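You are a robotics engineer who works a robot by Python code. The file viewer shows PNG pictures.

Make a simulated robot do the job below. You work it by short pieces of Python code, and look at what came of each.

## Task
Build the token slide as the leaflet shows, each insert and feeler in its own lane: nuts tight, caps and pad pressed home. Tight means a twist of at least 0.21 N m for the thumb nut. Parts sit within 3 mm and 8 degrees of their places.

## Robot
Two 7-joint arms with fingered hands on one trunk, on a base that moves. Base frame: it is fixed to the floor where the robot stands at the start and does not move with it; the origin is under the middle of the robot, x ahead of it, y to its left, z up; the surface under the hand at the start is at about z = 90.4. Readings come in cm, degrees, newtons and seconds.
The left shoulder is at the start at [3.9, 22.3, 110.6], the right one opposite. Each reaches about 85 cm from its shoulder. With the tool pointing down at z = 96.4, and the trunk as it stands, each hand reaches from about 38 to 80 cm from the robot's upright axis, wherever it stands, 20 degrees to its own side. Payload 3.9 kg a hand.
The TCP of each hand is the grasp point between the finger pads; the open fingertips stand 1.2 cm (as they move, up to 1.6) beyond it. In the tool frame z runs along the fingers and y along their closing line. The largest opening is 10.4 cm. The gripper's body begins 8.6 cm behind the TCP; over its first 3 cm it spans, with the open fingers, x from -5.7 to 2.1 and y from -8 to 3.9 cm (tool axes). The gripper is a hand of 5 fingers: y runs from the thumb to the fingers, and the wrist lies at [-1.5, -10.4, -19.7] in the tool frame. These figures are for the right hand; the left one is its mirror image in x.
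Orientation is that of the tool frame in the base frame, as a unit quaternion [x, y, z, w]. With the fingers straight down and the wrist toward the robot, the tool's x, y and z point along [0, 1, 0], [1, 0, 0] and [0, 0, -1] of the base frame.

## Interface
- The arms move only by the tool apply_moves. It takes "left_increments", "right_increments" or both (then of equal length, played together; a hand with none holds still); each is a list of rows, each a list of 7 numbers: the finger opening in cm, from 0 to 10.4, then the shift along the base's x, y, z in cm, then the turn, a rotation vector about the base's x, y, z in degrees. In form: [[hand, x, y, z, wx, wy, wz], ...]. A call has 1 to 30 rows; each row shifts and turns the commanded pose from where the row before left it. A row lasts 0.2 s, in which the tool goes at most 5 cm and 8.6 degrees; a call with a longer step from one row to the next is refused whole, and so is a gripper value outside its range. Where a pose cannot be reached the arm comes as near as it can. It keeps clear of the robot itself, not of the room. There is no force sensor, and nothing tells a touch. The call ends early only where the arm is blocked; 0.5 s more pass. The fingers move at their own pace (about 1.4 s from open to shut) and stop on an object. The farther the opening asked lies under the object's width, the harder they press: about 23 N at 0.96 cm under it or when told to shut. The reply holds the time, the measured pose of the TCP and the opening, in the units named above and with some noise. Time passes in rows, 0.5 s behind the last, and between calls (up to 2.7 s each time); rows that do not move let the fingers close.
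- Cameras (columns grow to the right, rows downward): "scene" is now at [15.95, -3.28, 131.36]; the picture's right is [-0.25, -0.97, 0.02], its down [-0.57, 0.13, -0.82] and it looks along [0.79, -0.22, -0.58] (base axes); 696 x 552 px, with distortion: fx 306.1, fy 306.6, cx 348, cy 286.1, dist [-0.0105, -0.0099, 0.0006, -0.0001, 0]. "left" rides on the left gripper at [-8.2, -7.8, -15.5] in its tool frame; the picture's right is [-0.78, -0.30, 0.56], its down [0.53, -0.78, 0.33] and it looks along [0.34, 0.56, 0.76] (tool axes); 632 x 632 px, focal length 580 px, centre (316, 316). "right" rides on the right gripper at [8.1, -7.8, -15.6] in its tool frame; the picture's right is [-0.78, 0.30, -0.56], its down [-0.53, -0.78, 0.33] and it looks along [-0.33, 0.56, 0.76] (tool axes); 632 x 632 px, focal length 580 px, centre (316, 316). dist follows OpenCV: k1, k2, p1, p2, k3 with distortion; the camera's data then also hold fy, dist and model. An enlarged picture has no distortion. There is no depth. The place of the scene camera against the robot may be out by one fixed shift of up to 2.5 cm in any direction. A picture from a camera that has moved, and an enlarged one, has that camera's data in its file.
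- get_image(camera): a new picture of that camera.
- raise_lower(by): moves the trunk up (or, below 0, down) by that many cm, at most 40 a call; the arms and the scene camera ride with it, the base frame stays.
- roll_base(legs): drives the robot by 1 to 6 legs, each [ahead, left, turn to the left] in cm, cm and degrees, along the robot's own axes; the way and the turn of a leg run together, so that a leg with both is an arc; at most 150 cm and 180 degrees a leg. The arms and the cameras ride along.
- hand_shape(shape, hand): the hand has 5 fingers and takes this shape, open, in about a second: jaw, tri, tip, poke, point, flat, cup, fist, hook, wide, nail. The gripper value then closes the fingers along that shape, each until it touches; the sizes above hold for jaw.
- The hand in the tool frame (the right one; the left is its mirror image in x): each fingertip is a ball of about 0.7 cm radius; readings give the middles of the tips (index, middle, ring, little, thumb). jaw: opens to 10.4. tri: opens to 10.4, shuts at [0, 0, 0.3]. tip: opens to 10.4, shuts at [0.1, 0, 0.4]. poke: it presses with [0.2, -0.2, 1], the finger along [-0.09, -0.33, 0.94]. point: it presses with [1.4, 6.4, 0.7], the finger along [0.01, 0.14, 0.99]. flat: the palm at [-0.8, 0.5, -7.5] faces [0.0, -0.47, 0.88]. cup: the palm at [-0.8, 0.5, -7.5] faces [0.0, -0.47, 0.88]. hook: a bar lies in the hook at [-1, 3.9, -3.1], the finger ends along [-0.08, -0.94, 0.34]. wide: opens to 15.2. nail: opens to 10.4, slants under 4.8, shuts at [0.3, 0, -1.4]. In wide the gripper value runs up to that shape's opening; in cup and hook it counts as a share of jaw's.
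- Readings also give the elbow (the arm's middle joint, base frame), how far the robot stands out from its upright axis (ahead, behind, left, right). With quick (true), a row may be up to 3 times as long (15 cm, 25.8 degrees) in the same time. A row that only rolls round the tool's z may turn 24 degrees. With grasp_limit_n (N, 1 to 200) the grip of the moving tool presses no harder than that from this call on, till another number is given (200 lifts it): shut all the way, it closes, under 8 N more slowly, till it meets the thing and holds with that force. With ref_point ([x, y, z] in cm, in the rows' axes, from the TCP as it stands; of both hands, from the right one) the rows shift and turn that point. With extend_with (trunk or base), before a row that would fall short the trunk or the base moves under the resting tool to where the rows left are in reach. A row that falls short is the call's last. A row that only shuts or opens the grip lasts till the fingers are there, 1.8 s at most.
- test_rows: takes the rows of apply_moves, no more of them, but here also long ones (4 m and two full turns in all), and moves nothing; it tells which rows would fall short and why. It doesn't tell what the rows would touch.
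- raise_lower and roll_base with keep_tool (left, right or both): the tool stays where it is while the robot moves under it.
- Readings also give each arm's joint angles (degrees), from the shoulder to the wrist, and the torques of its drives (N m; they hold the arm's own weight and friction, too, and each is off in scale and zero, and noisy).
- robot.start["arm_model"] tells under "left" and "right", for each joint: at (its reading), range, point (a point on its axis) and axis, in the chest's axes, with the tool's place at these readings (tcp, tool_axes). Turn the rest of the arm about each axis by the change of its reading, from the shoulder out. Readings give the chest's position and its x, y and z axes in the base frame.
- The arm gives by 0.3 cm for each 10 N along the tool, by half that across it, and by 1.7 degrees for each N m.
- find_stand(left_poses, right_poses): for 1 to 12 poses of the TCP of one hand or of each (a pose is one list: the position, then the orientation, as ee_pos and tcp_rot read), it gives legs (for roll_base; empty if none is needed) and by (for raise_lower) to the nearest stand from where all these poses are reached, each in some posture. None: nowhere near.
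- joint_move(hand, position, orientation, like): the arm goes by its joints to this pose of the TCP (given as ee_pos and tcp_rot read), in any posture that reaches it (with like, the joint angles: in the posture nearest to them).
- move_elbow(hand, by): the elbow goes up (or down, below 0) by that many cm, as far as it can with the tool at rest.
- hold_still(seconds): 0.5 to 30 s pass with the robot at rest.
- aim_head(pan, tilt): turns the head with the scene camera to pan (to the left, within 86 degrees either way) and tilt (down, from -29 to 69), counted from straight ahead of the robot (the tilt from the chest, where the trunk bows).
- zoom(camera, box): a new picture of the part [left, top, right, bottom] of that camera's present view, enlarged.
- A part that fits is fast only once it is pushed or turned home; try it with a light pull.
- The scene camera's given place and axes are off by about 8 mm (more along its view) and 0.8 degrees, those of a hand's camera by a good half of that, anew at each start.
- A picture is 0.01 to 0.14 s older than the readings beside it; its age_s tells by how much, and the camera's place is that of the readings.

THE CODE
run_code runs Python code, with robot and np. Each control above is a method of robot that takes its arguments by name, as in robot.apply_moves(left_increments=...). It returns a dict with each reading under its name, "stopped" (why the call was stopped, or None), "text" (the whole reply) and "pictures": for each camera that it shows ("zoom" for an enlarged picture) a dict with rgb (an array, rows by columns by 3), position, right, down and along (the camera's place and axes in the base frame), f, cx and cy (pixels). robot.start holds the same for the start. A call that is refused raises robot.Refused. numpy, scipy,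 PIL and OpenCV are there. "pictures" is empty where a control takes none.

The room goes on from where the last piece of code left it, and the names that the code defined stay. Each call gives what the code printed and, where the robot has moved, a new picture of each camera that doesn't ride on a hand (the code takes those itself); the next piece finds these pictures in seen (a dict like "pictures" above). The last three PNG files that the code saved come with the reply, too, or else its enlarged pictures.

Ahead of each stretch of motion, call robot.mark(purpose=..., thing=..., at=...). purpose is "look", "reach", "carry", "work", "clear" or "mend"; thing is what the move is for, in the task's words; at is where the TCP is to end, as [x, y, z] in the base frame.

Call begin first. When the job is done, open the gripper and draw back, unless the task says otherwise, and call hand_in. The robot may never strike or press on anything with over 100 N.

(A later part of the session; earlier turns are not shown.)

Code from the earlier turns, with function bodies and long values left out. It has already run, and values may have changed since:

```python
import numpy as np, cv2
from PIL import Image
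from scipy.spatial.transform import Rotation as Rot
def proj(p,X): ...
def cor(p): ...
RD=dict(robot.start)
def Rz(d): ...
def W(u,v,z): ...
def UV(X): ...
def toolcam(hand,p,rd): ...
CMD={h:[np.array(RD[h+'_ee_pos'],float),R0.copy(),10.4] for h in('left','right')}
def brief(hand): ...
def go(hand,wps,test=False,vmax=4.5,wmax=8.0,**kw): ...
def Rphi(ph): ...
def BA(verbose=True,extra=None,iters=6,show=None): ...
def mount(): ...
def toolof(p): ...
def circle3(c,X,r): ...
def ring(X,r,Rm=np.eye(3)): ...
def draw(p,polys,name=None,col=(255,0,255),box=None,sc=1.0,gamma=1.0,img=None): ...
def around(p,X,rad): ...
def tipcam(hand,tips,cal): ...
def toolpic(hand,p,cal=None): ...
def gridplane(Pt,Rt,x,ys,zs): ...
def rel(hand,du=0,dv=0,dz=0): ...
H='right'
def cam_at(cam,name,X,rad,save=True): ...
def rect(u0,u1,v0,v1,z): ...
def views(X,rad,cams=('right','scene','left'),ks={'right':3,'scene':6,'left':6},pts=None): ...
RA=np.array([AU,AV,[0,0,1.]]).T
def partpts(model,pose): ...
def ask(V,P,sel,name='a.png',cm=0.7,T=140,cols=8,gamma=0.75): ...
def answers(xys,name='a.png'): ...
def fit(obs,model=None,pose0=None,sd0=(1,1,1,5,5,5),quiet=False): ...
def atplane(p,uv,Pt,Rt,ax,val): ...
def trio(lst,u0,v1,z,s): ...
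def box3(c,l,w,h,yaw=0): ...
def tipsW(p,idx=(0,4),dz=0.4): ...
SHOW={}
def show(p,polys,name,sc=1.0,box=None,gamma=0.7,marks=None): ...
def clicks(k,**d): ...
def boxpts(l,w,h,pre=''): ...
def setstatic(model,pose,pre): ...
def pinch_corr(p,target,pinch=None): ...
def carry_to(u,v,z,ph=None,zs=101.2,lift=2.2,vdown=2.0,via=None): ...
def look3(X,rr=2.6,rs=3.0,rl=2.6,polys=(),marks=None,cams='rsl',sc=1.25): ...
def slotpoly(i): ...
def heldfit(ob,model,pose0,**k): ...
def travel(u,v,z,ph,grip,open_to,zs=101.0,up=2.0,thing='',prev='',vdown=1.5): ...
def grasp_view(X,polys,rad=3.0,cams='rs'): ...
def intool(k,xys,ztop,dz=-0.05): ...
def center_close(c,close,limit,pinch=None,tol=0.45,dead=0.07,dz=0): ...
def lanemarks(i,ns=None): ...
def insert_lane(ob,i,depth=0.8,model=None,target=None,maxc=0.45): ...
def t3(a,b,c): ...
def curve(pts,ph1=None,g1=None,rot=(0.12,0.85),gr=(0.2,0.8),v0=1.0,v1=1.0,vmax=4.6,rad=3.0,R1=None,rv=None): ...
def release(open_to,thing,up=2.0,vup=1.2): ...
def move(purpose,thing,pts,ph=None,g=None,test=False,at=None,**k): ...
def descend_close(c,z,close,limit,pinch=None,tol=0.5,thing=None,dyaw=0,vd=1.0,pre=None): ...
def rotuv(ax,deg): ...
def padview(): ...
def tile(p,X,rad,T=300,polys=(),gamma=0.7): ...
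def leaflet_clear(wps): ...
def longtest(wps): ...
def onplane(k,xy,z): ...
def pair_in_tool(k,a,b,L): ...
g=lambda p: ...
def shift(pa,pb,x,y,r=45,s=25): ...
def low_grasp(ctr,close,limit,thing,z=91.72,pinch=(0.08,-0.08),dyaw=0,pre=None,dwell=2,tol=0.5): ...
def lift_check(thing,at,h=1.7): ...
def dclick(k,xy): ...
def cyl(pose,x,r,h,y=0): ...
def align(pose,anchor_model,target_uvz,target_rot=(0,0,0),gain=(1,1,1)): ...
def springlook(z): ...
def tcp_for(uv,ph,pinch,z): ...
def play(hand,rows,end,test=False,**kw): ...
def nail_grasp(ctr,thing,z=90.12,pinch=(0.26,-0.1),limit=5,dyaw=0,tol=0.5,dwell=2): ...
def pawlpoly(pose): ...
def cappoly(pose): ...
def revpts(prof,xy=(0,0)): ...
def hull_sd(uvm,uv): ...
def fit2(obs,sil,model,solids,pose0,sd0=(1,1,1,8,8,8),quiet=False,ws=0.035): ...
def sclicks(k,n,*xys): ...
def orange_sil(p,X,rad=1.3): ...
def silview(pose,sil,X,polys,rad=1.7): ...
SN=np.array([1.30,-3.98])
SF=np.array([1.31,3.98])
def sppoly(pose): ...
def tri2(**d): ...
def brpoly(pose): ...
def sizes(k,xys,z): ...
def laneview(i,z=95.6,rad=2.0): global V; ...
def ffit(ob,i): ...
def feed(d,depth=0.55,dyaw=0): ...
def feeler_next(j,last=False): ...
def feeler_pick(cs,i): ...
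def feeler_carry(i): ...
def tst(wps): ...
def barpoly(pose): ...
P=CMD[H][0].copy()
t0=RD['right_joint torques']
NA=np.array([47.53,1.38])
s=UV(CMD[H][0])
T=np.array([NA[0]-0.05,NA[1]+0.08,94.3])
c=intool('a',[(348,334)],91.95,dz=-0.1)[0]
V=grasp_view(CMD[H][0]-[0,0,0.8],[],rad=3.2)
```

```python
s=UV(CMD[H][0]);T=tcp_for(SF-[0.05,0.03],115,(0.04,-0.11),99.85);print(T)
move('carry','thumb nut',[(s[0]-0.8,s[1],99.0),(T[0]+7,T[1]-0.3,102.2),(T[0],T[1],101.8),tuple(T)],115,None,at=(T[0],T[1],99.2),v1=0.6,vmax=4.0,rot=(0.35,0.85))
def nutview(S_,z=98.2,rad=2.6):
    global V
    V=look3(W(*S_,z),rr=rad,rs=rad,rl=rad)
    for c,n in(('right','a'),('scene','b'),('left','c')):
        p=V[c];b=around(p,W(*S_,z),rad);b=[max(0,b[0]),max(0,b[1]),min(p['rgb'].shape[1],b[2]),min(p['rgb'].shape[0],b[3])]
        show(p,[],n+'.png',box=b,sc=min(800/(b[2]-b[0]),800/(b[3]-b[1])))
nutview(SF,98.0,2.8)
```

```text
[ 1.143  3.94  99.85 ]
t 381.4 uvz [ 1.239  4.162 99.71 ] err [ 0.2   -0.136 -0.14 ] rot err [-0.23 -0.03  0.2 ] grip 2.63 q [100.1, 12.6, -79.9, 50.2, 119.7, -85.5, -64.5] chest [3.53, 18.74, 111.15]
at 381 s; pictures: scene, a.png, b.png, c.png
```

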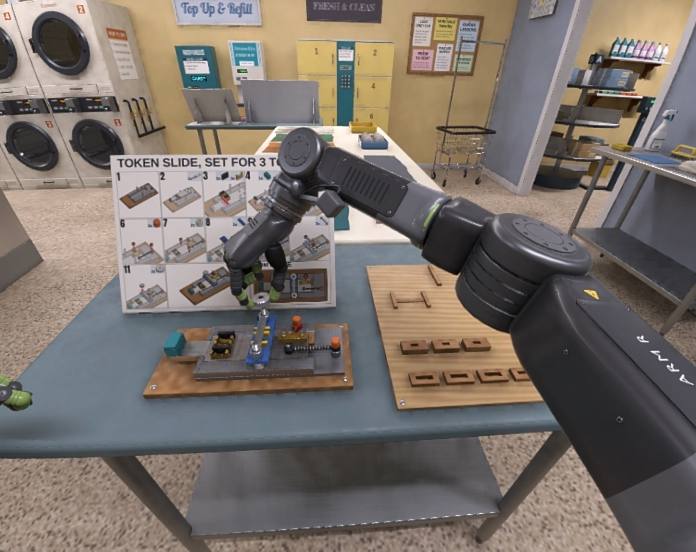

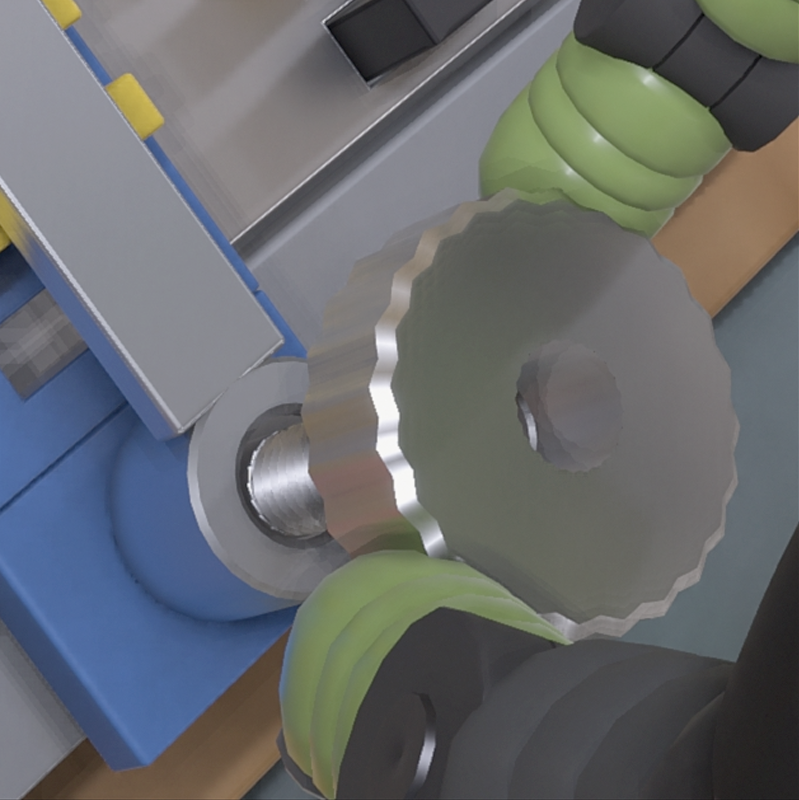

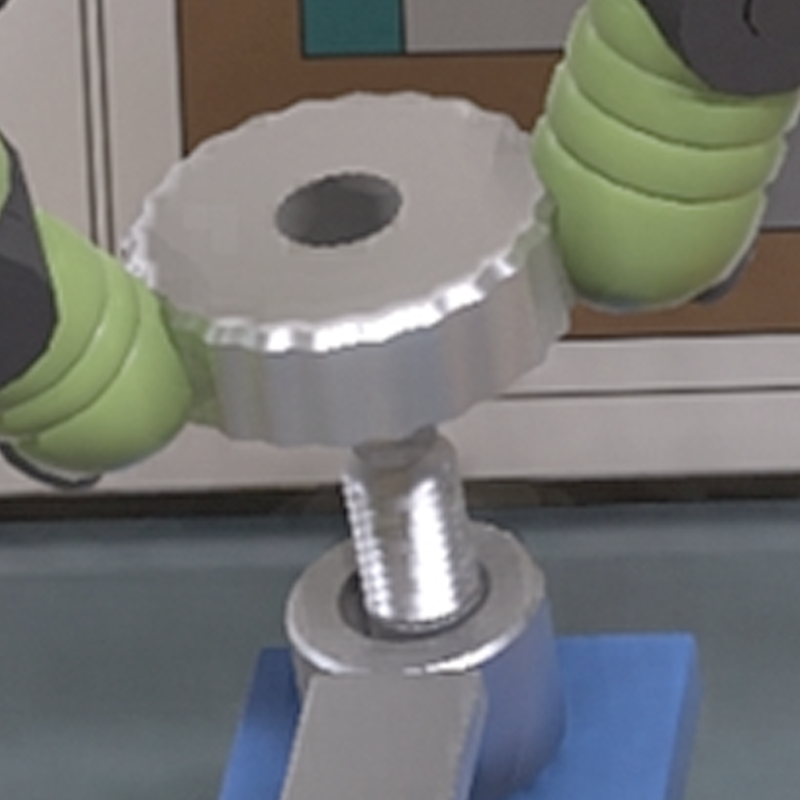

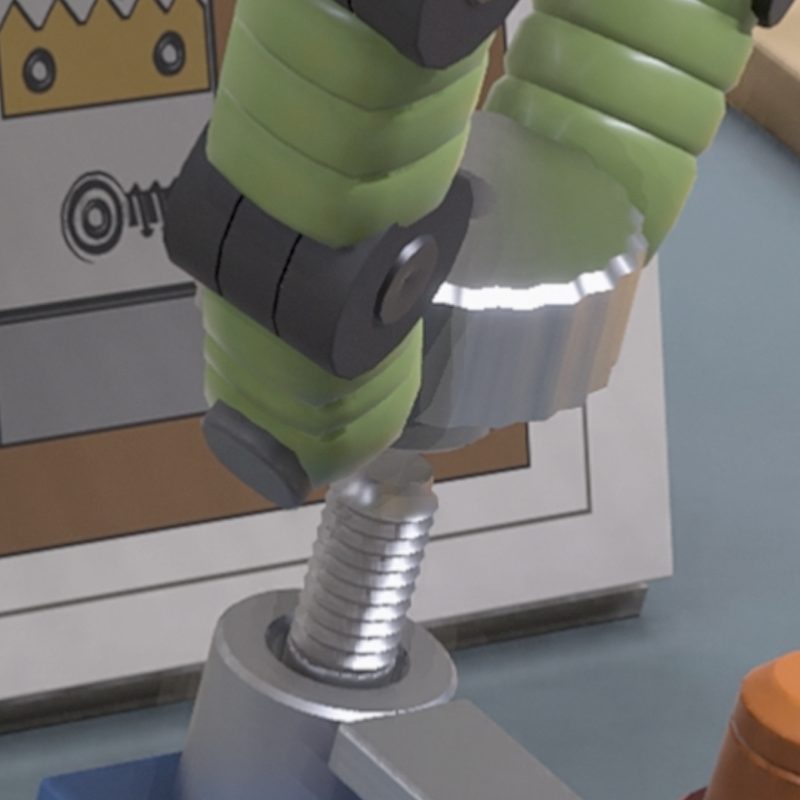

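```python
NM={'T':(0,0,0),'b':(0,0,-1.42)};NS={'nut':revpts([(1.38,0),(1.46,-0.08),(1.46,-0.98)]),'collar':revpts([(0.8,-0.98),(0.8,-1.42)])}
def nutpoly(pose):
    Rm=RA@Rot.from_euler('xyz',pose[3:],degrees=True).as_matrix();c=W(*pose[:3])
    return [ring(c,0.42,Rm),ring(c-Rm[:,2]*0.08,1.46,Rm),ring(c-Rm[:,2]*0.98,1.46,Rm),ring(c-Rm[:,2]*1.42,0.8,Rm)]
ob=clicks('a',T=(569,406),thrF=(298,480))+clicks('b',T=(339,209),thrF=(422,597),topF=(395,445))+clicks('c',thrF=(343,655),topF=(392,470))
sil=sclicks('a','nut',(305,390),(308,345),(325,300),(365,255),(420,218),(510,188),(655,245),(715,315),(740,430),(727,530),(690,595),(620,632),(345,548),(312,480))+sclicks('a','studF',(275,432),(300,422),(300,536),(325,530))
sil+=sclicks('b','nut',(122,255),(160,185),(230,125),(300,102),(400,92),(480,105),(530,135),(573,300),(565,335),(500,398),(430,428),(340,446),(260,442),(200,420))+sclicks('b','studF',(343,490),(362,600),(462,480),(482,590))
sil+=sclicks('c','nut',(490,112),(570,150),(630,195),(648,245),(608,385),(585,407),(510,424),(196,298))+sclicks('c','studF',(325,505),(288,640),(436,505),(398,660))
pose,Q=fit2(ob,sil,NM,NS,[1.31,3.98,99.55,0,0,0],sd0=(1,1,0.3,4,4,1));print(Q)
silview(pose,sil,W(*SF,98.3),nutpoly(pose)+[ring(W(*SF,96.35),0.39),ring(W(*SF,97.645),0.3)],rad=2.4)
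```

```text
pose [ 1.192  4.137 99.687 -1.975 -0.773  0.138] sd [0.012 0.011 0.015 0.464 0.592 0.981]
res r.T:0.03 r.thrF:0.01 s.T:0.03 s.thrF:0.05 s.topF:0.03 l.thrF:0.05 l.topF:0.06 | sil r.nut(14):0.004/0.022 r.studF(4):0.002/0.006 s.nut(14):-0.007/0.017 s.studF(4):0.018/0.004 l.nut(8):0.002/0.016 l.studF(4):0.003/0.009
{'T': array([ 1.192,  4.137, 99.687]), 'b': array([ 1.211,  4.088, 98.268])}
at 381 s; pictures: d.png
```

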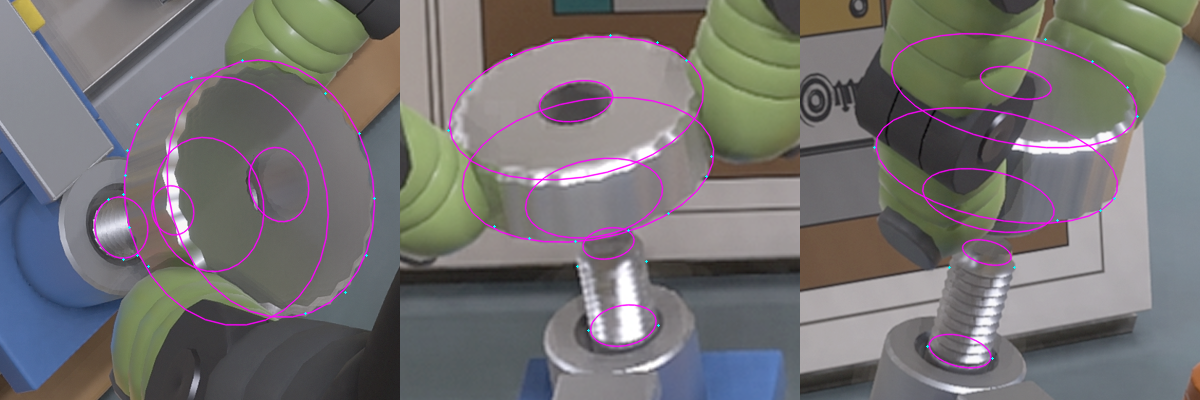

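```python
t0=RD['right_joint torques'];d=SF-(0.8*Q['b'][:2]+0.2*Q['T'][:2])
go(H,[(rel(H,d[0],d[1],-0.3),None,None,0.25),(rel(H,d[0],d[1],-1.0),None,None,0.18)])
print(np.array(RD['right_joint torques'])-t0,RD['right_fingertips'][0],RD['right_fingertips'][4],UV(CMD[H][0]))
nutview(SF,97.8,2.8)
```

```text
t 383.0 uvz [ 1.301  3.95  98.67 ] err [ 0.115 -0.078 -0.18 ] rot err [-0.23 -0.03  0.2 ] grip 2.51 q [99.0, 13.5, -79.9, 52.1, 119.1, -84.4, -64.1] chest [3.55, 18.74, 111.15]
[ 0.39  0.21 -0.09  0.42  0.1  -0.13  0.  ] [0.16, 1.91, 0.37] [0.1, -1.81, 0.23] [ 1.246  3.822 98.85 ]
at 383 s; pictures: scene, a.png, b.png, c.png
```

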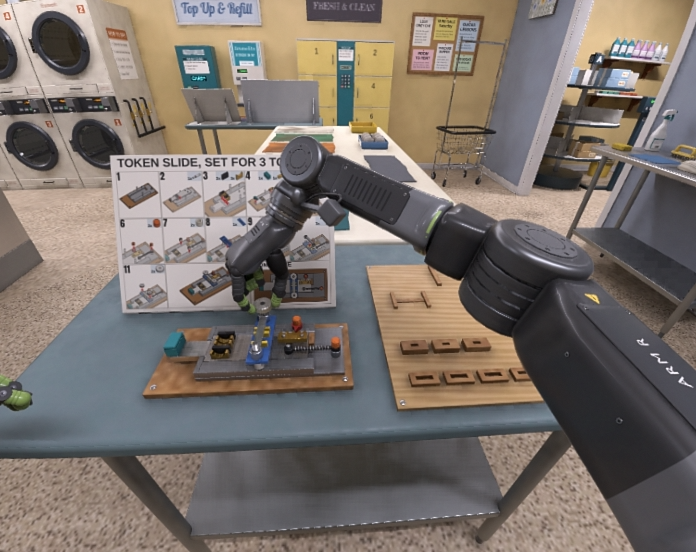

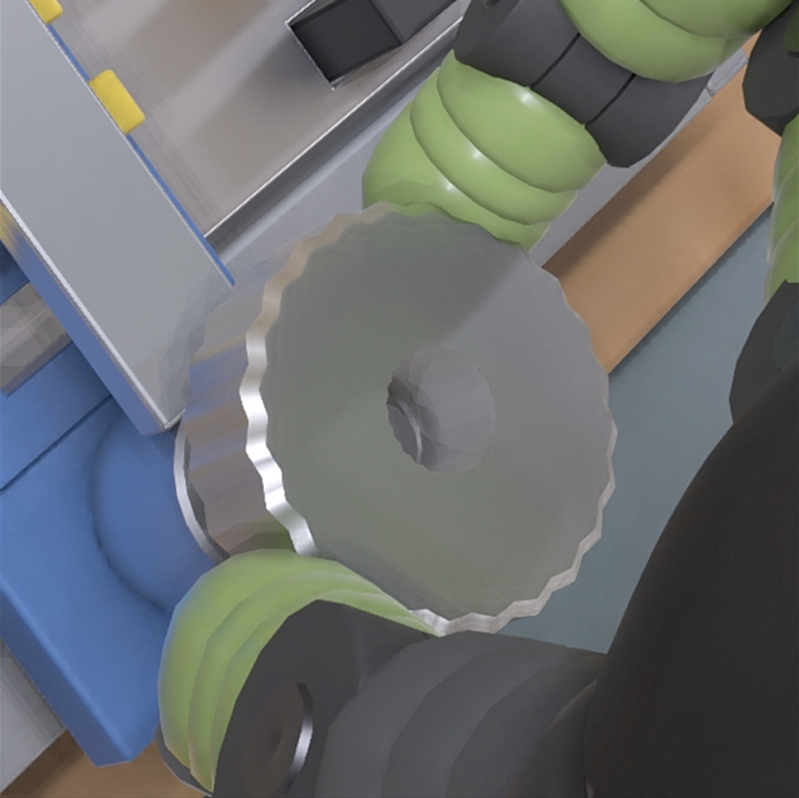

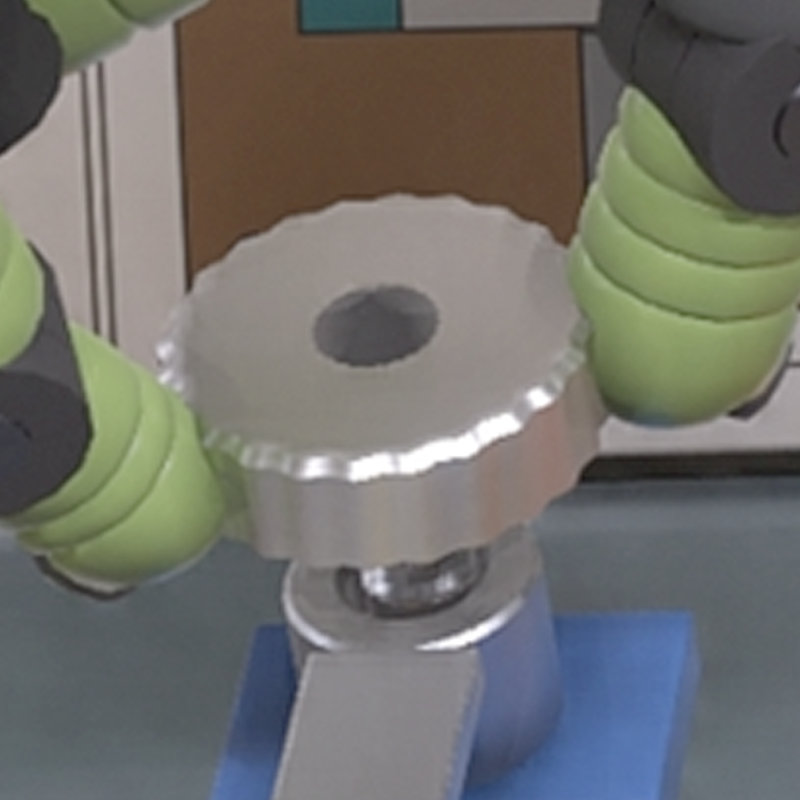

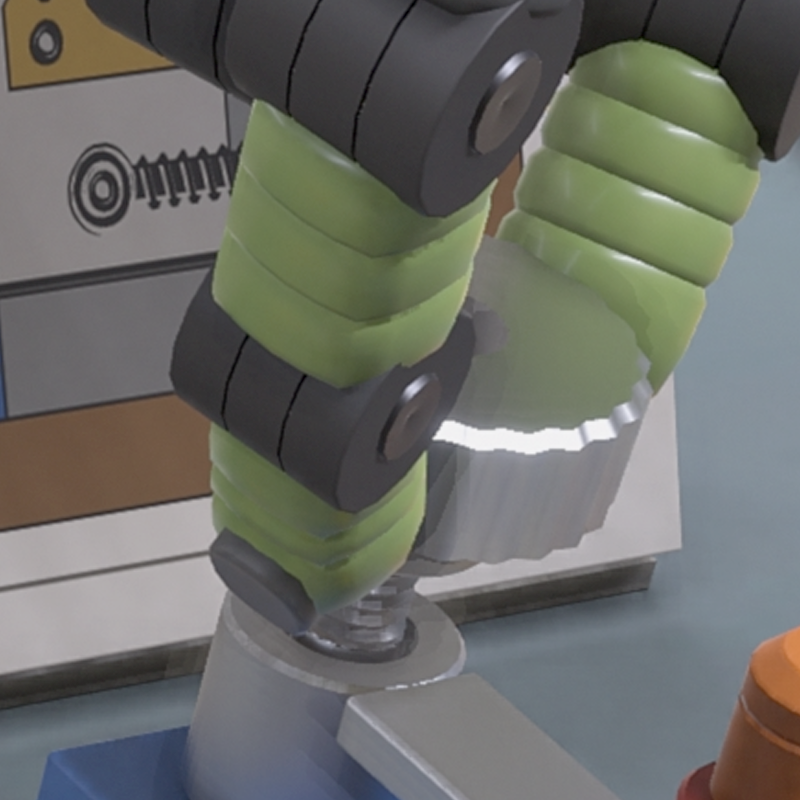

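```python
t1=RD['right_joint torques']
go(H,[(rel(H,0,0,-0.55),None,None,0.18)])
print(np.array(RD['right_joint torques'])-t0,RD['right_fingertips'][0],RD['right_fingertips'][4],UV(CMD[H][0]))
nutview(SF,97.4,2.8)
```

```text
t 384.1 uvz [ 1.473  3.953 98.25 ] err [ 0.085 -0.248 -0.05 ] rot err [-0.23 -0.03  0.2 ] grip 2.56 q [99.4, 13.6, -81.7, 52.2, 120.6, -83.5, -64.7] chest [3.55, 18.74, 111.1]
[-0.73 -0.34 -0.88 -0.06  0.06 -0.3  -0.08] [0.14, 1.81, 0.37] [0.1, -1.81, 0.23] [ 1.246  3.822 98.3  ]
at 384 s; pictures: scene, a.png, b.png, c.png
```

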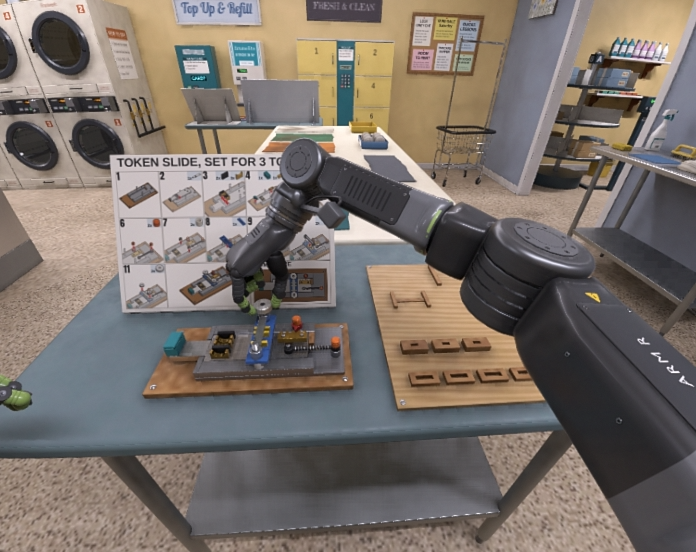

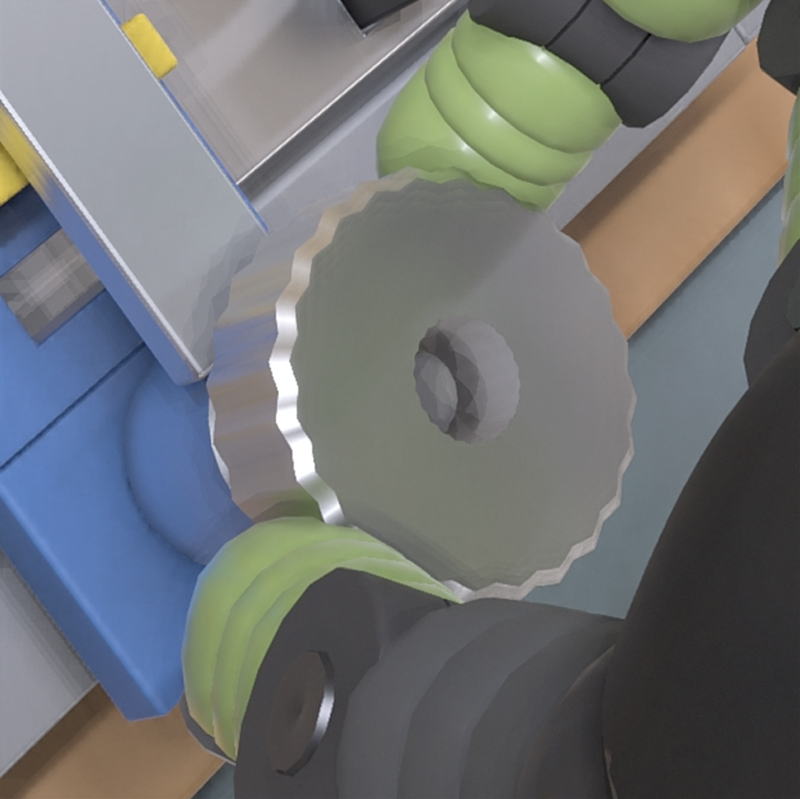

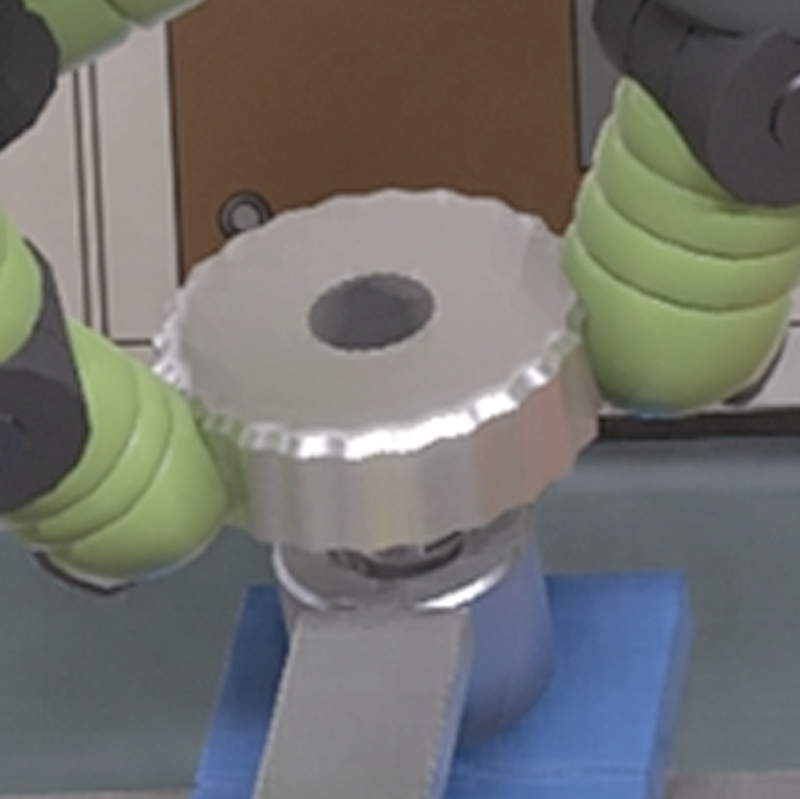

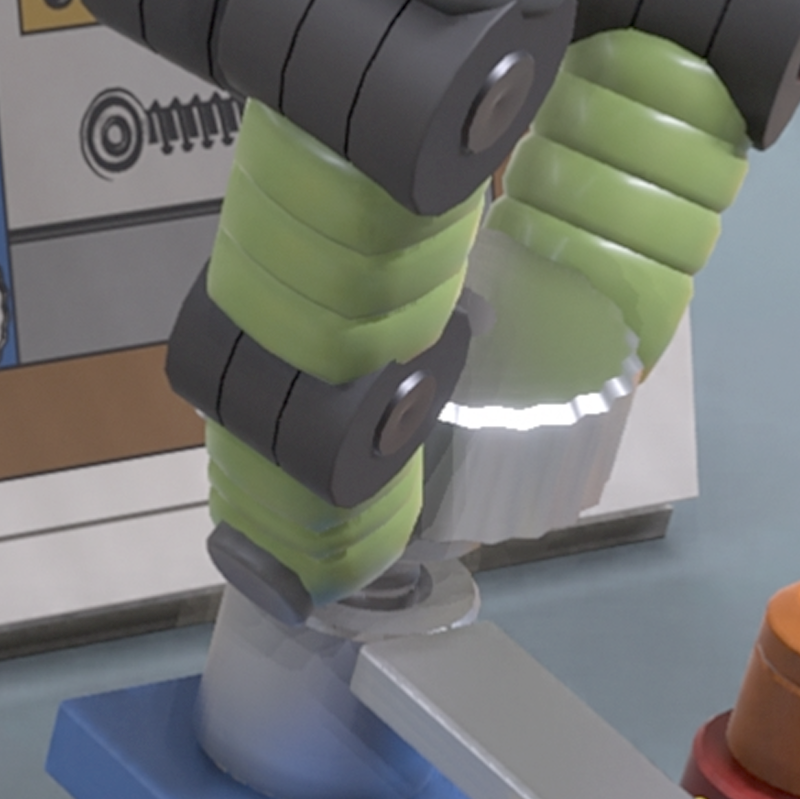

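```python
print(intool('a',[(468,380)],98.4,dz=0.05))
PN=np.array([0.04,-0.11,0])
def roll(deg,step=15.0,grip=None,test=False,tail=0,**kw):
    P,Rm,g=CMD[H];g=g if grip is None else grip
    n=int(np.ceil(abs(deg)/step));w=np.ones(n)
    if n>3: n+=1;w=np.r_[0.5,np.ones(n-2),0.5]
    a=deg*w/w.sum();rows=[[float(g),0,0,0,0,0,float(x)] for x in a]+[[float(g),0,0,0,0,0,0]]*tail
    ref=Rm@PN;R2=Rz(deg)@Rm;end=[P+ref-R2@PN,R2,g]
    if test: print(robot.test_rows(right_increments=rows,ref_point=[float(x) for x in ref])['text'][:300]);return
    return play(H,rows,end,ref_point=[float(x) for x in ref],**kw)
def phi(): y=RA.T@CMD[H][1][:,1];return np.degrees(np.arctan2(-y[0],y[1]))
print(phi());roll(-90,test=True)
robot.mark(purpose='work',thing='thumb nut',at=[float(x) for x in CMD[H][0]])
roll(-90,step=12);print(phi(),RD['right_joint torques'],RD['right_fingertips'][0],RD['right_fingertips'][4],UV(CMD[H][0]))
nutview(SF,97.4,2.8)
```

```text
in tool [[0.0, -0.19, -0.05]] mean [ 0.   -0.19 -0.05]
[[ 0.004 -0.192 -0.05 ]]
115.0
every row is in reach
right fingertips at the last pose, as now bent (base frame): [[62.2, 17.7, 97.8], [60.3, 16.3, 104.0], [60.7, 14.7, 104.8], [60.8, 13.5, 105.2], [58.6, 16.8, 97.9]]
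t 386.5 uvz [ 1.446  3.989 98.28 ] err [ 0.021 -0.099 -0.02 ] rot err [ 0.25 -0.05  0.44] grip 2.59 q [117.5, 20.9, -106.7, 91.7, 77.6, -60.6, 63.0] chest [3.67, 18.75, 111.23]
25.00000000000001 [16.53, 2.72, 5.89, -1.93, -0.39, -0.2, -0.05] [0.06, 2.08, 0.47] [0.34, -1.87, 0.37] [ 1.353  3.949 98.3  ]
at 387 s; pictures: scene, a.png, b.png, c.png
```

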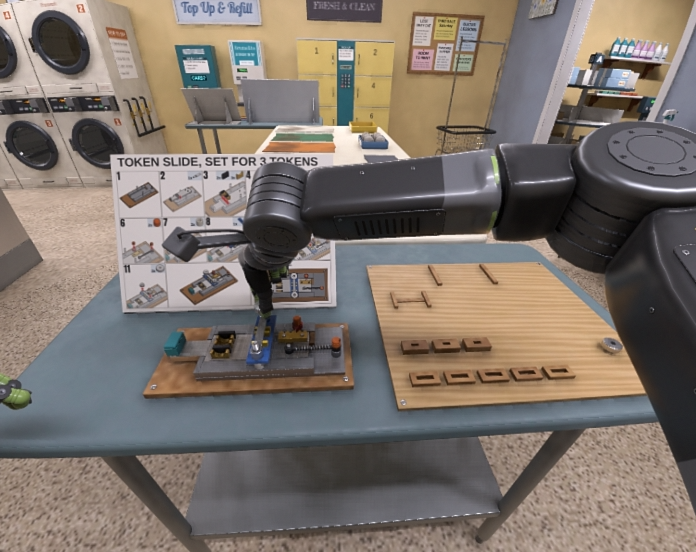

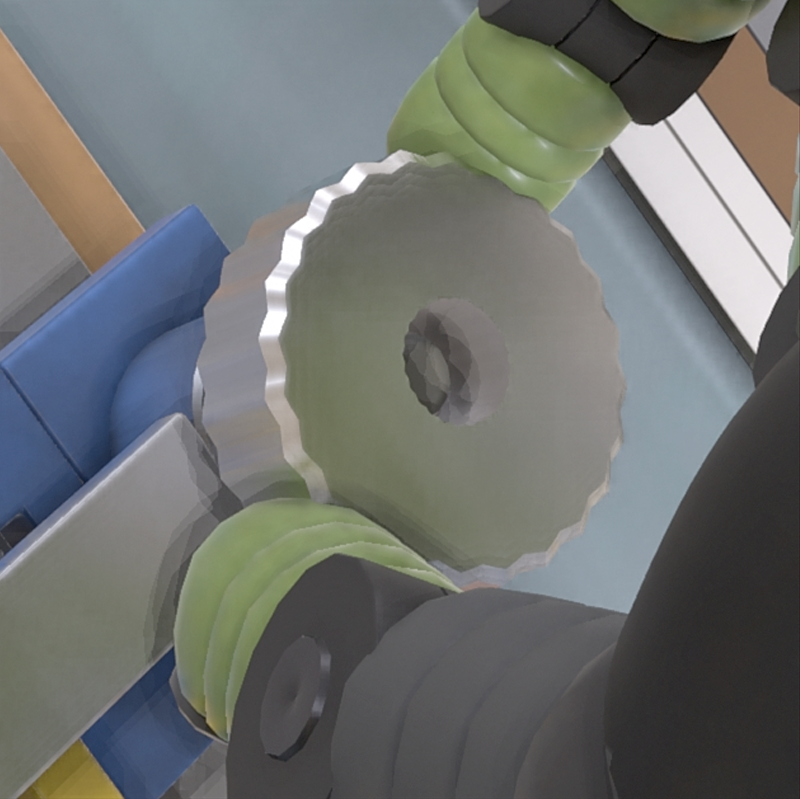

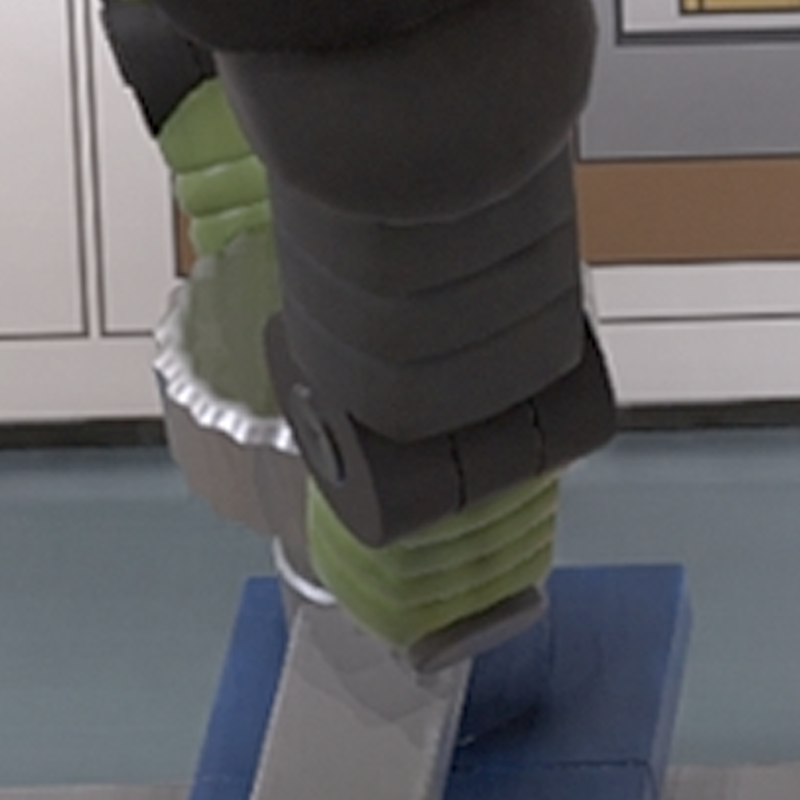

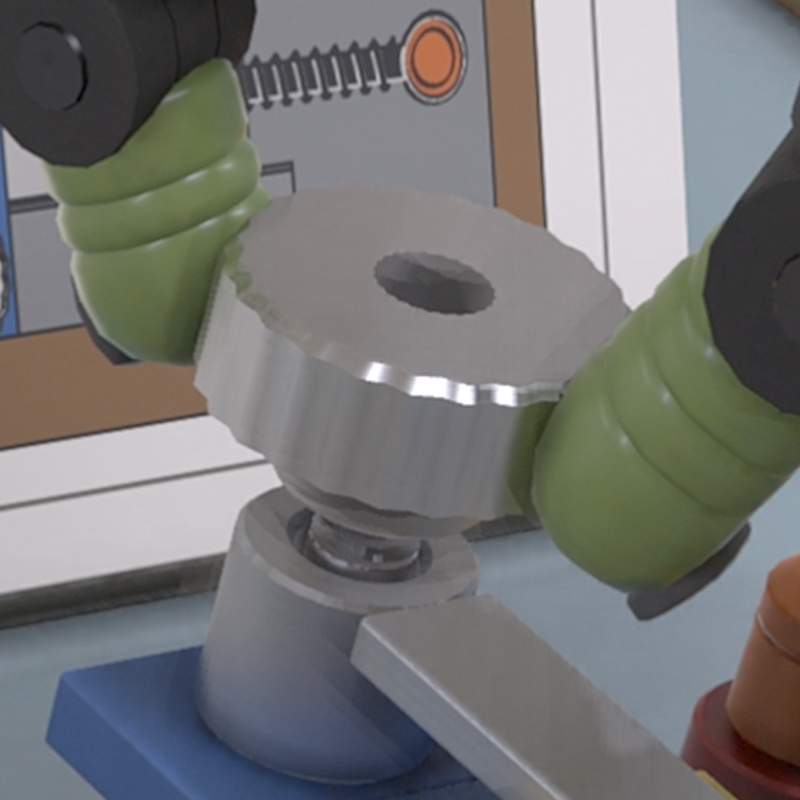

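```python
def nuth(k,boss,top,S_):
    p,o,sc=SHOW[k];c=cor(p);a=proj(c,W(*S_,96.26));off=o+np.array(boss)/sc-a
    t=o+np.array(top)/sc-off;zs=np.linspace(96,100,401);e=[np.linalg.norm(proj(c,W(*S_,z))-t) for z in zs];i=int(np.argmin(e));print('top z',zs[i].round(2),'gap',(zs[i]-1.42-96.26).round(2),'miss px',round(e[i]*sc,1))
nuth('c',(357,548),(435,283),SF)
X=W(*SF,96.8);p=cam_at('left','lN1',X,1.2);b=around(p,X,1.4);show(p,[],'c.png',box=b,sc=800/(b[2]-b[0]))
```

```text
top z 98.26 gap 0.58 miss px 6.1
at 387 s; pictures: c.png
```

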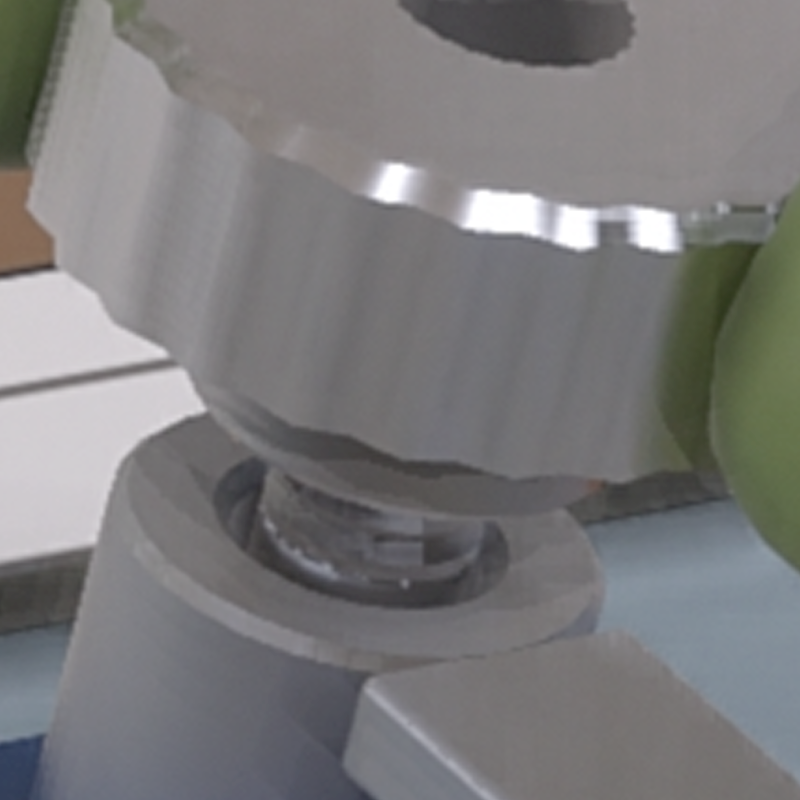

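```python
roll(-90,step=15);print(phi(),RD['right_joint torques'],RD['right_fingertips'][0],RD['right_fingertips'][4],UV(CMD[H][0]))
nutview(SF,97.4,2.8)
```

```text
t 388.5 uvz [ 1.609  4.092 98.2  ] err [ 0.22  -0.175 -0.1  ] rot err [ 0.01 -0.11  0.31] grip 2.53 q [110.8, -6.4, -103.8, 54.5, 83.5, -111.5, 129.6] chest [3.61, 18.82, 111.4]
-64.99999999999997 [16.16, 3.54, 3.49, -1.11, 0.34, -1.79, -0.15] [0.13, 1.7, 0.3] [0.2, -2.07, 0.21] [ 1.479  3.843 98.3  ]
at 389 s; pictures: scene, a.png, b.png, c.png
```

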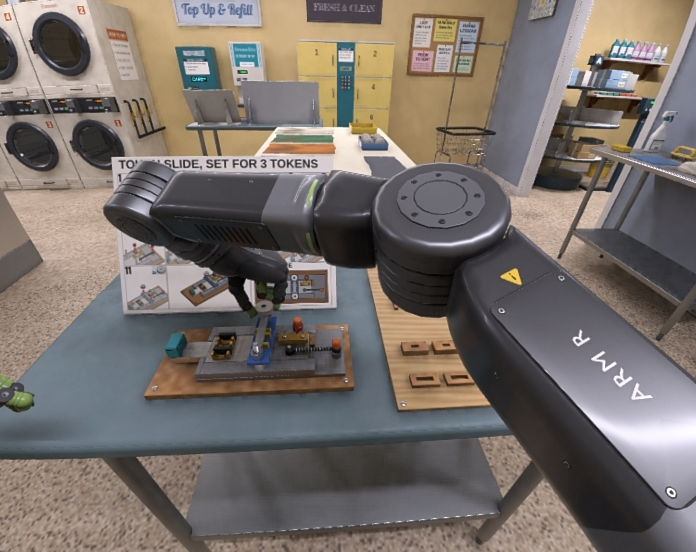

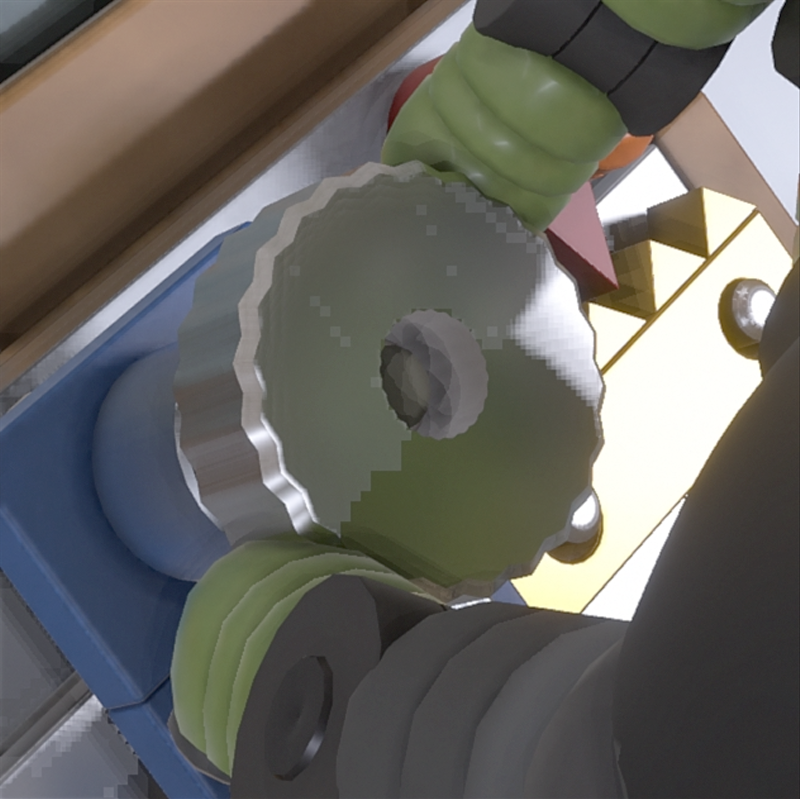

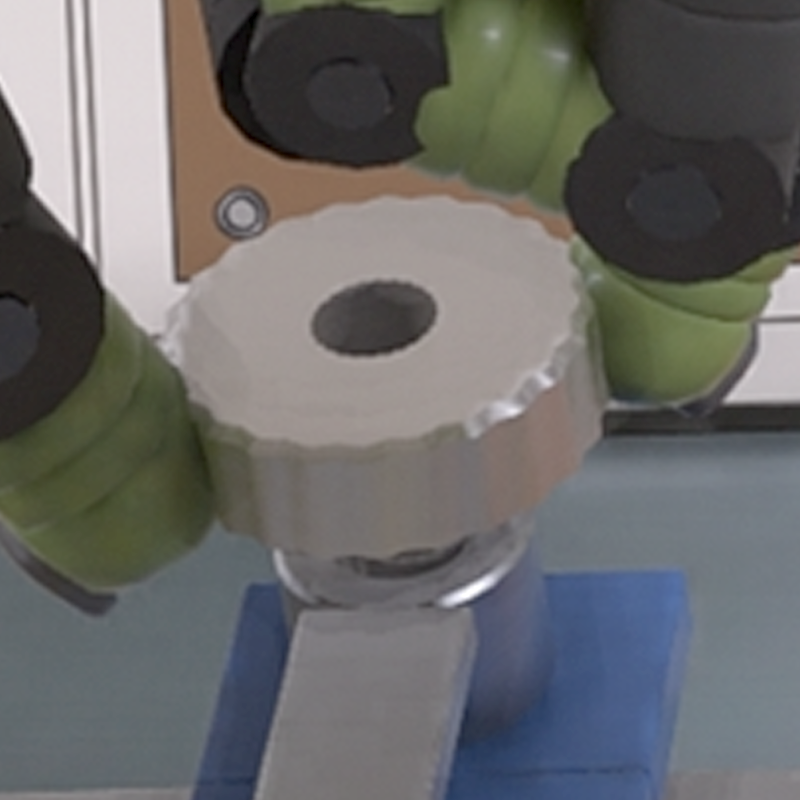

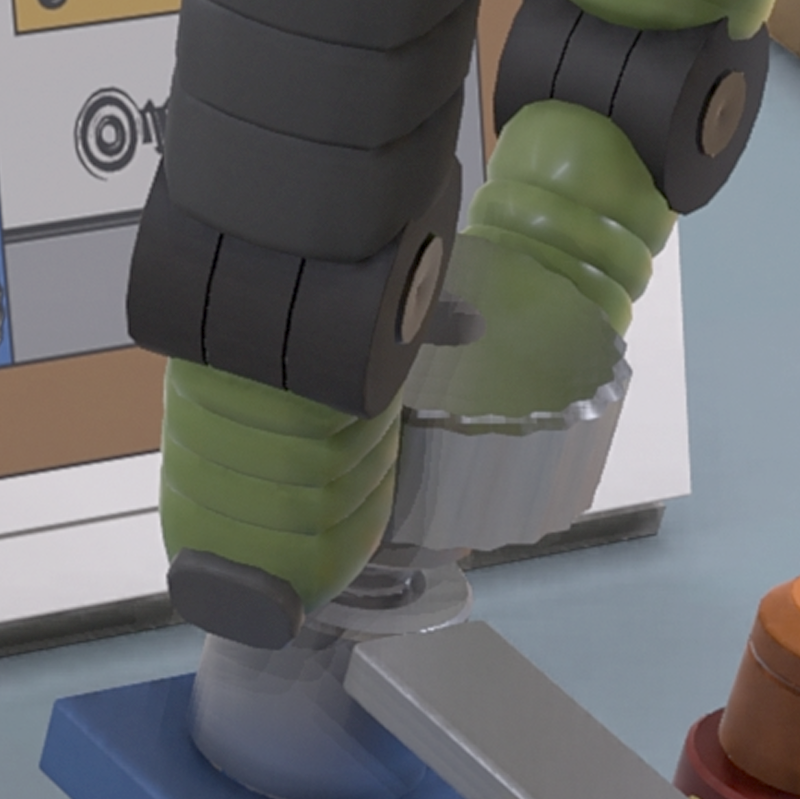

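```python
def rollrows(deg,step,g,ease=True):
    n=int(np.ceil(abs(deg)/step));w=np.ones(n)
    if ease:
        n=int(np.ceil(abs(deg)/step+0.8));w=np.r_[0.6,np.ones(n-2),0.6]
    return [[float(g),0,0,0,0,0,float(x)] for x in deg*w/w.sum()]
def playroll(rows,**kw):
    P,Rm,g=CMD[H];deg=sum(r[6] for r in rows);dz=sum(r[3] for r in rows)
    ref=Rm@PN;R2=Rz(deg)@Rm;end=[P+ref-R2@PN+[0,0,dz],R2,rows[-1][0]];assert len(rows)<=30
    return play(H,rows,end,ref_point=[float(x) for x in ref],**kw)
playroll([[4.3,0,0,0,0,0,0]]+rollrows(190,23.5,4.3));print(phi(),RD['right_joint torques'],UV(CMD[H][0]))
nutview(SF,97.4,2.8)
```

```text
t 392.2 uvz [ 1.336  4.028 98.28 ] err [ 0.205 -0.128 -0.02 ] rot err [0.34 0.07 0.08] grip 4.2 q [96.6, 8.3, -73.6, 42.9, 115.2, -93.8, -75.3] chest [3.62, 18.66, 111.33]
125.00000000000004 [18.92, 1.12, 5.08, 1.25, 1.01, 0.21, -0.01] [ 1.25   3.802 98.3  ]
at 392 s; pictures: scene, a.png, b.png, c.png
```

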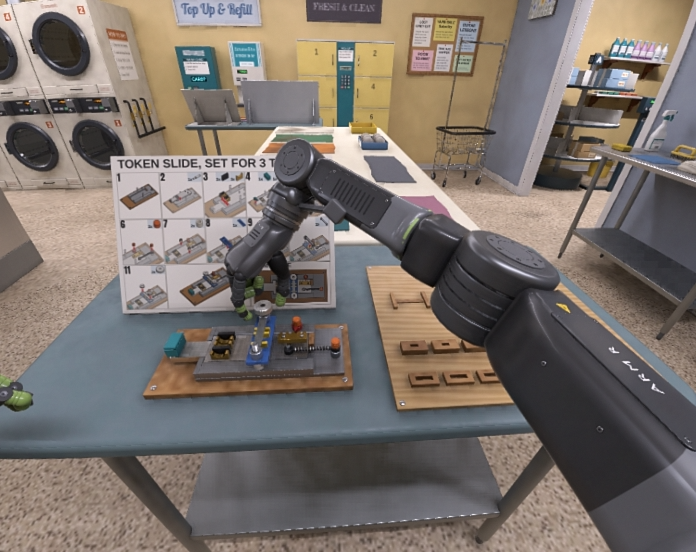

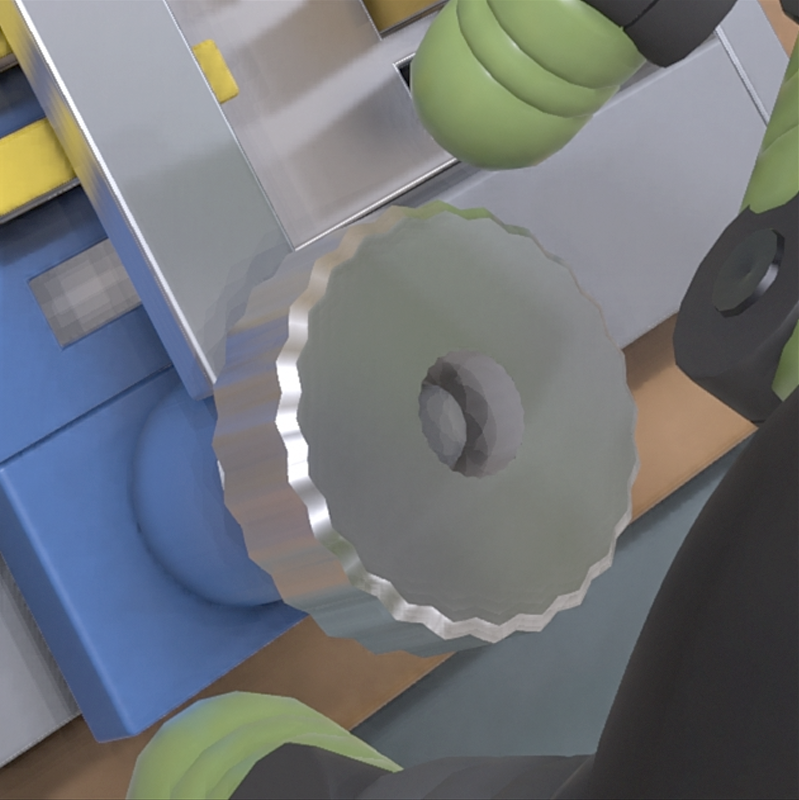

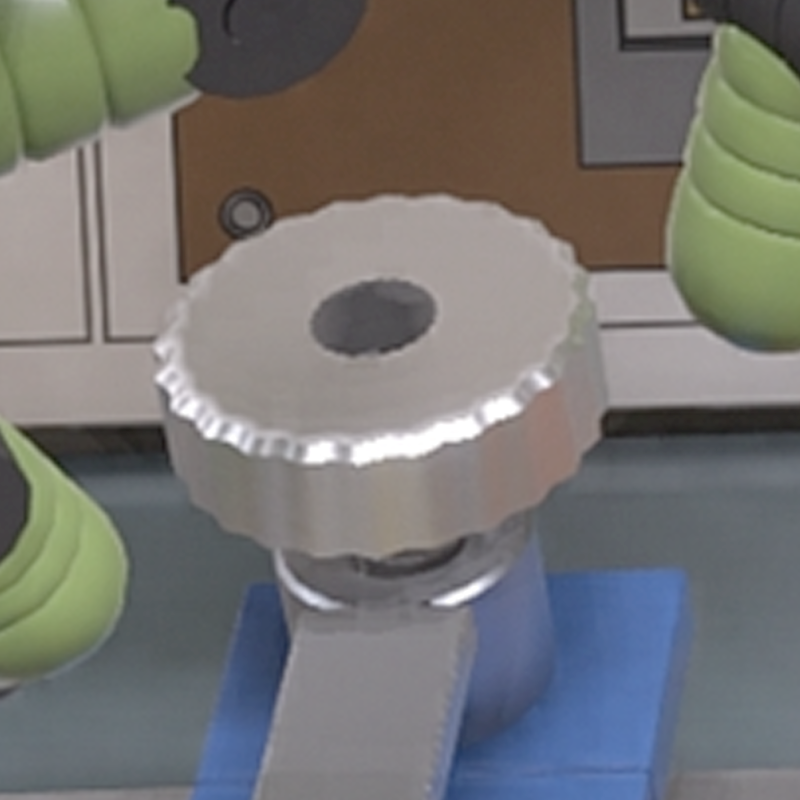

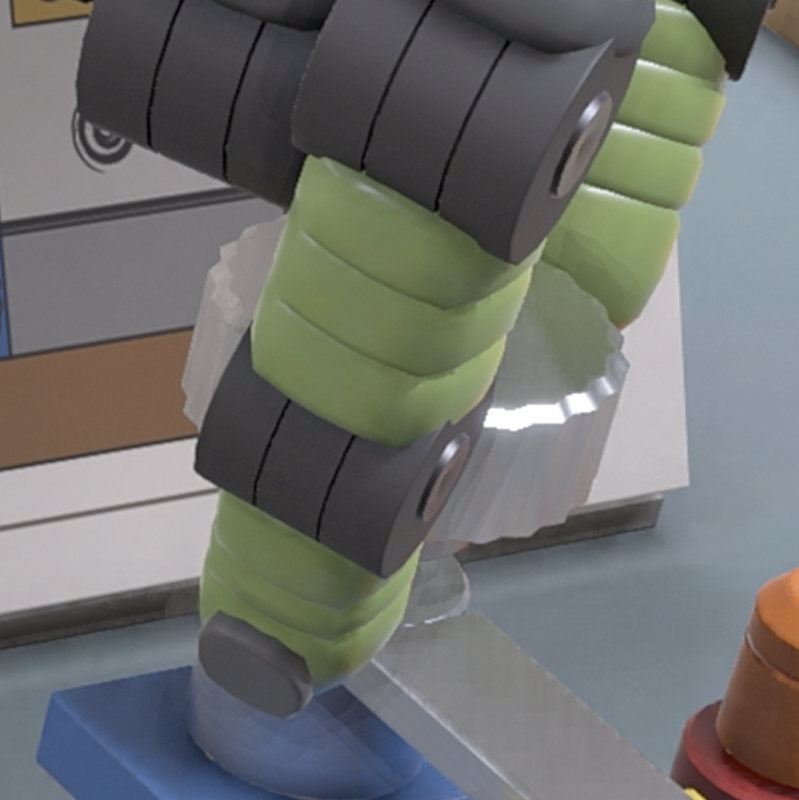

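```python
def holeheight(S_,nm=None):
    """dark bore of the nut in the scene camera, against the bridge's edges (pixels of a fixed enlargement)"""
    p=cam_at('scene','sN',W(*S_,97.4),2.8);b=around(p,W(*S_,97.4),2.8);return draw(p,[],None,box=b,sc=500/(b[2]-b[0]),gamma=0.7)[:498,:498]
NIM=[holeheight(SF)]
def stroke(deg=-190,step=20,dz=0,limit=12):
    rows=([[CMD[H][2],0,0,dz,0,0,0]] if dz else [])+[[0,0,0,0,0,0,0]]+rollrows(deg,step,0)
    playroll(rows,grasp_limit_n=limit);print(round(phi()),RD['right_joint torques'],RD['right_fingertips'][0],RD['right_fingertips'][4])
def back(deg=190,dz=0): playroll([[4.3,0,0,dz,0,0,0]]+rollrows(deg,23.5,4.3))
stroke();NIM.append(holeheight(SF));back(dz=-0.15);stroke();NIM.append(holeheight(SF))
Image.fromarray(np.hstack(NIM[-3:])).save('d.png')
```

```text
t 395.9 uvz [ 1.564  4.114 98.2  ] err [ 0.25  -0.135 -0.1  ] rot err [ 0.13 -0.1   0.31] grip 2.17 q [109.3, -6.0, -100.7, 54.4, 80.3, -113.3, 129.3] chest [3.75, 18.81, 111.46]
-65 [18.0, 3.38, 4.39, -0.45, 0.36, -1.7, -0.2] [0.15, 1.57, 0.45] [0.13, -2.2, 0.34]
t 398.5 uvz [ 1.549  3.825 98.05 ] err [-0.035 -0.298 -0.1  ] rot err [0.29 0.3  0.41] grip 4.22 q [96.4, 8.5, -74.3, 43.0, 115.9, -93.6, -75.8] chest [3.51, 18.84, 111.39]
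t 402.5 uvz [ 1.449  4.336 98.08 ] err [ 0.49  -0.065 -0.07 ] rot err [ 0.17 -0.44  0.07] grip 1.87 q [109.5, -6.1, -100.9, 54.4, 80.4, -113.1, 129.6] chest [3.74, 18.86, 111.19]
-65 [15.63, 2.81, 3.7, 0.12, 1.2, -2.52, -0.42] [0.1, 1.52, 0.43] [0.24, -2.21, 0.36]
at 402 s; pictures: scene, d.png
```

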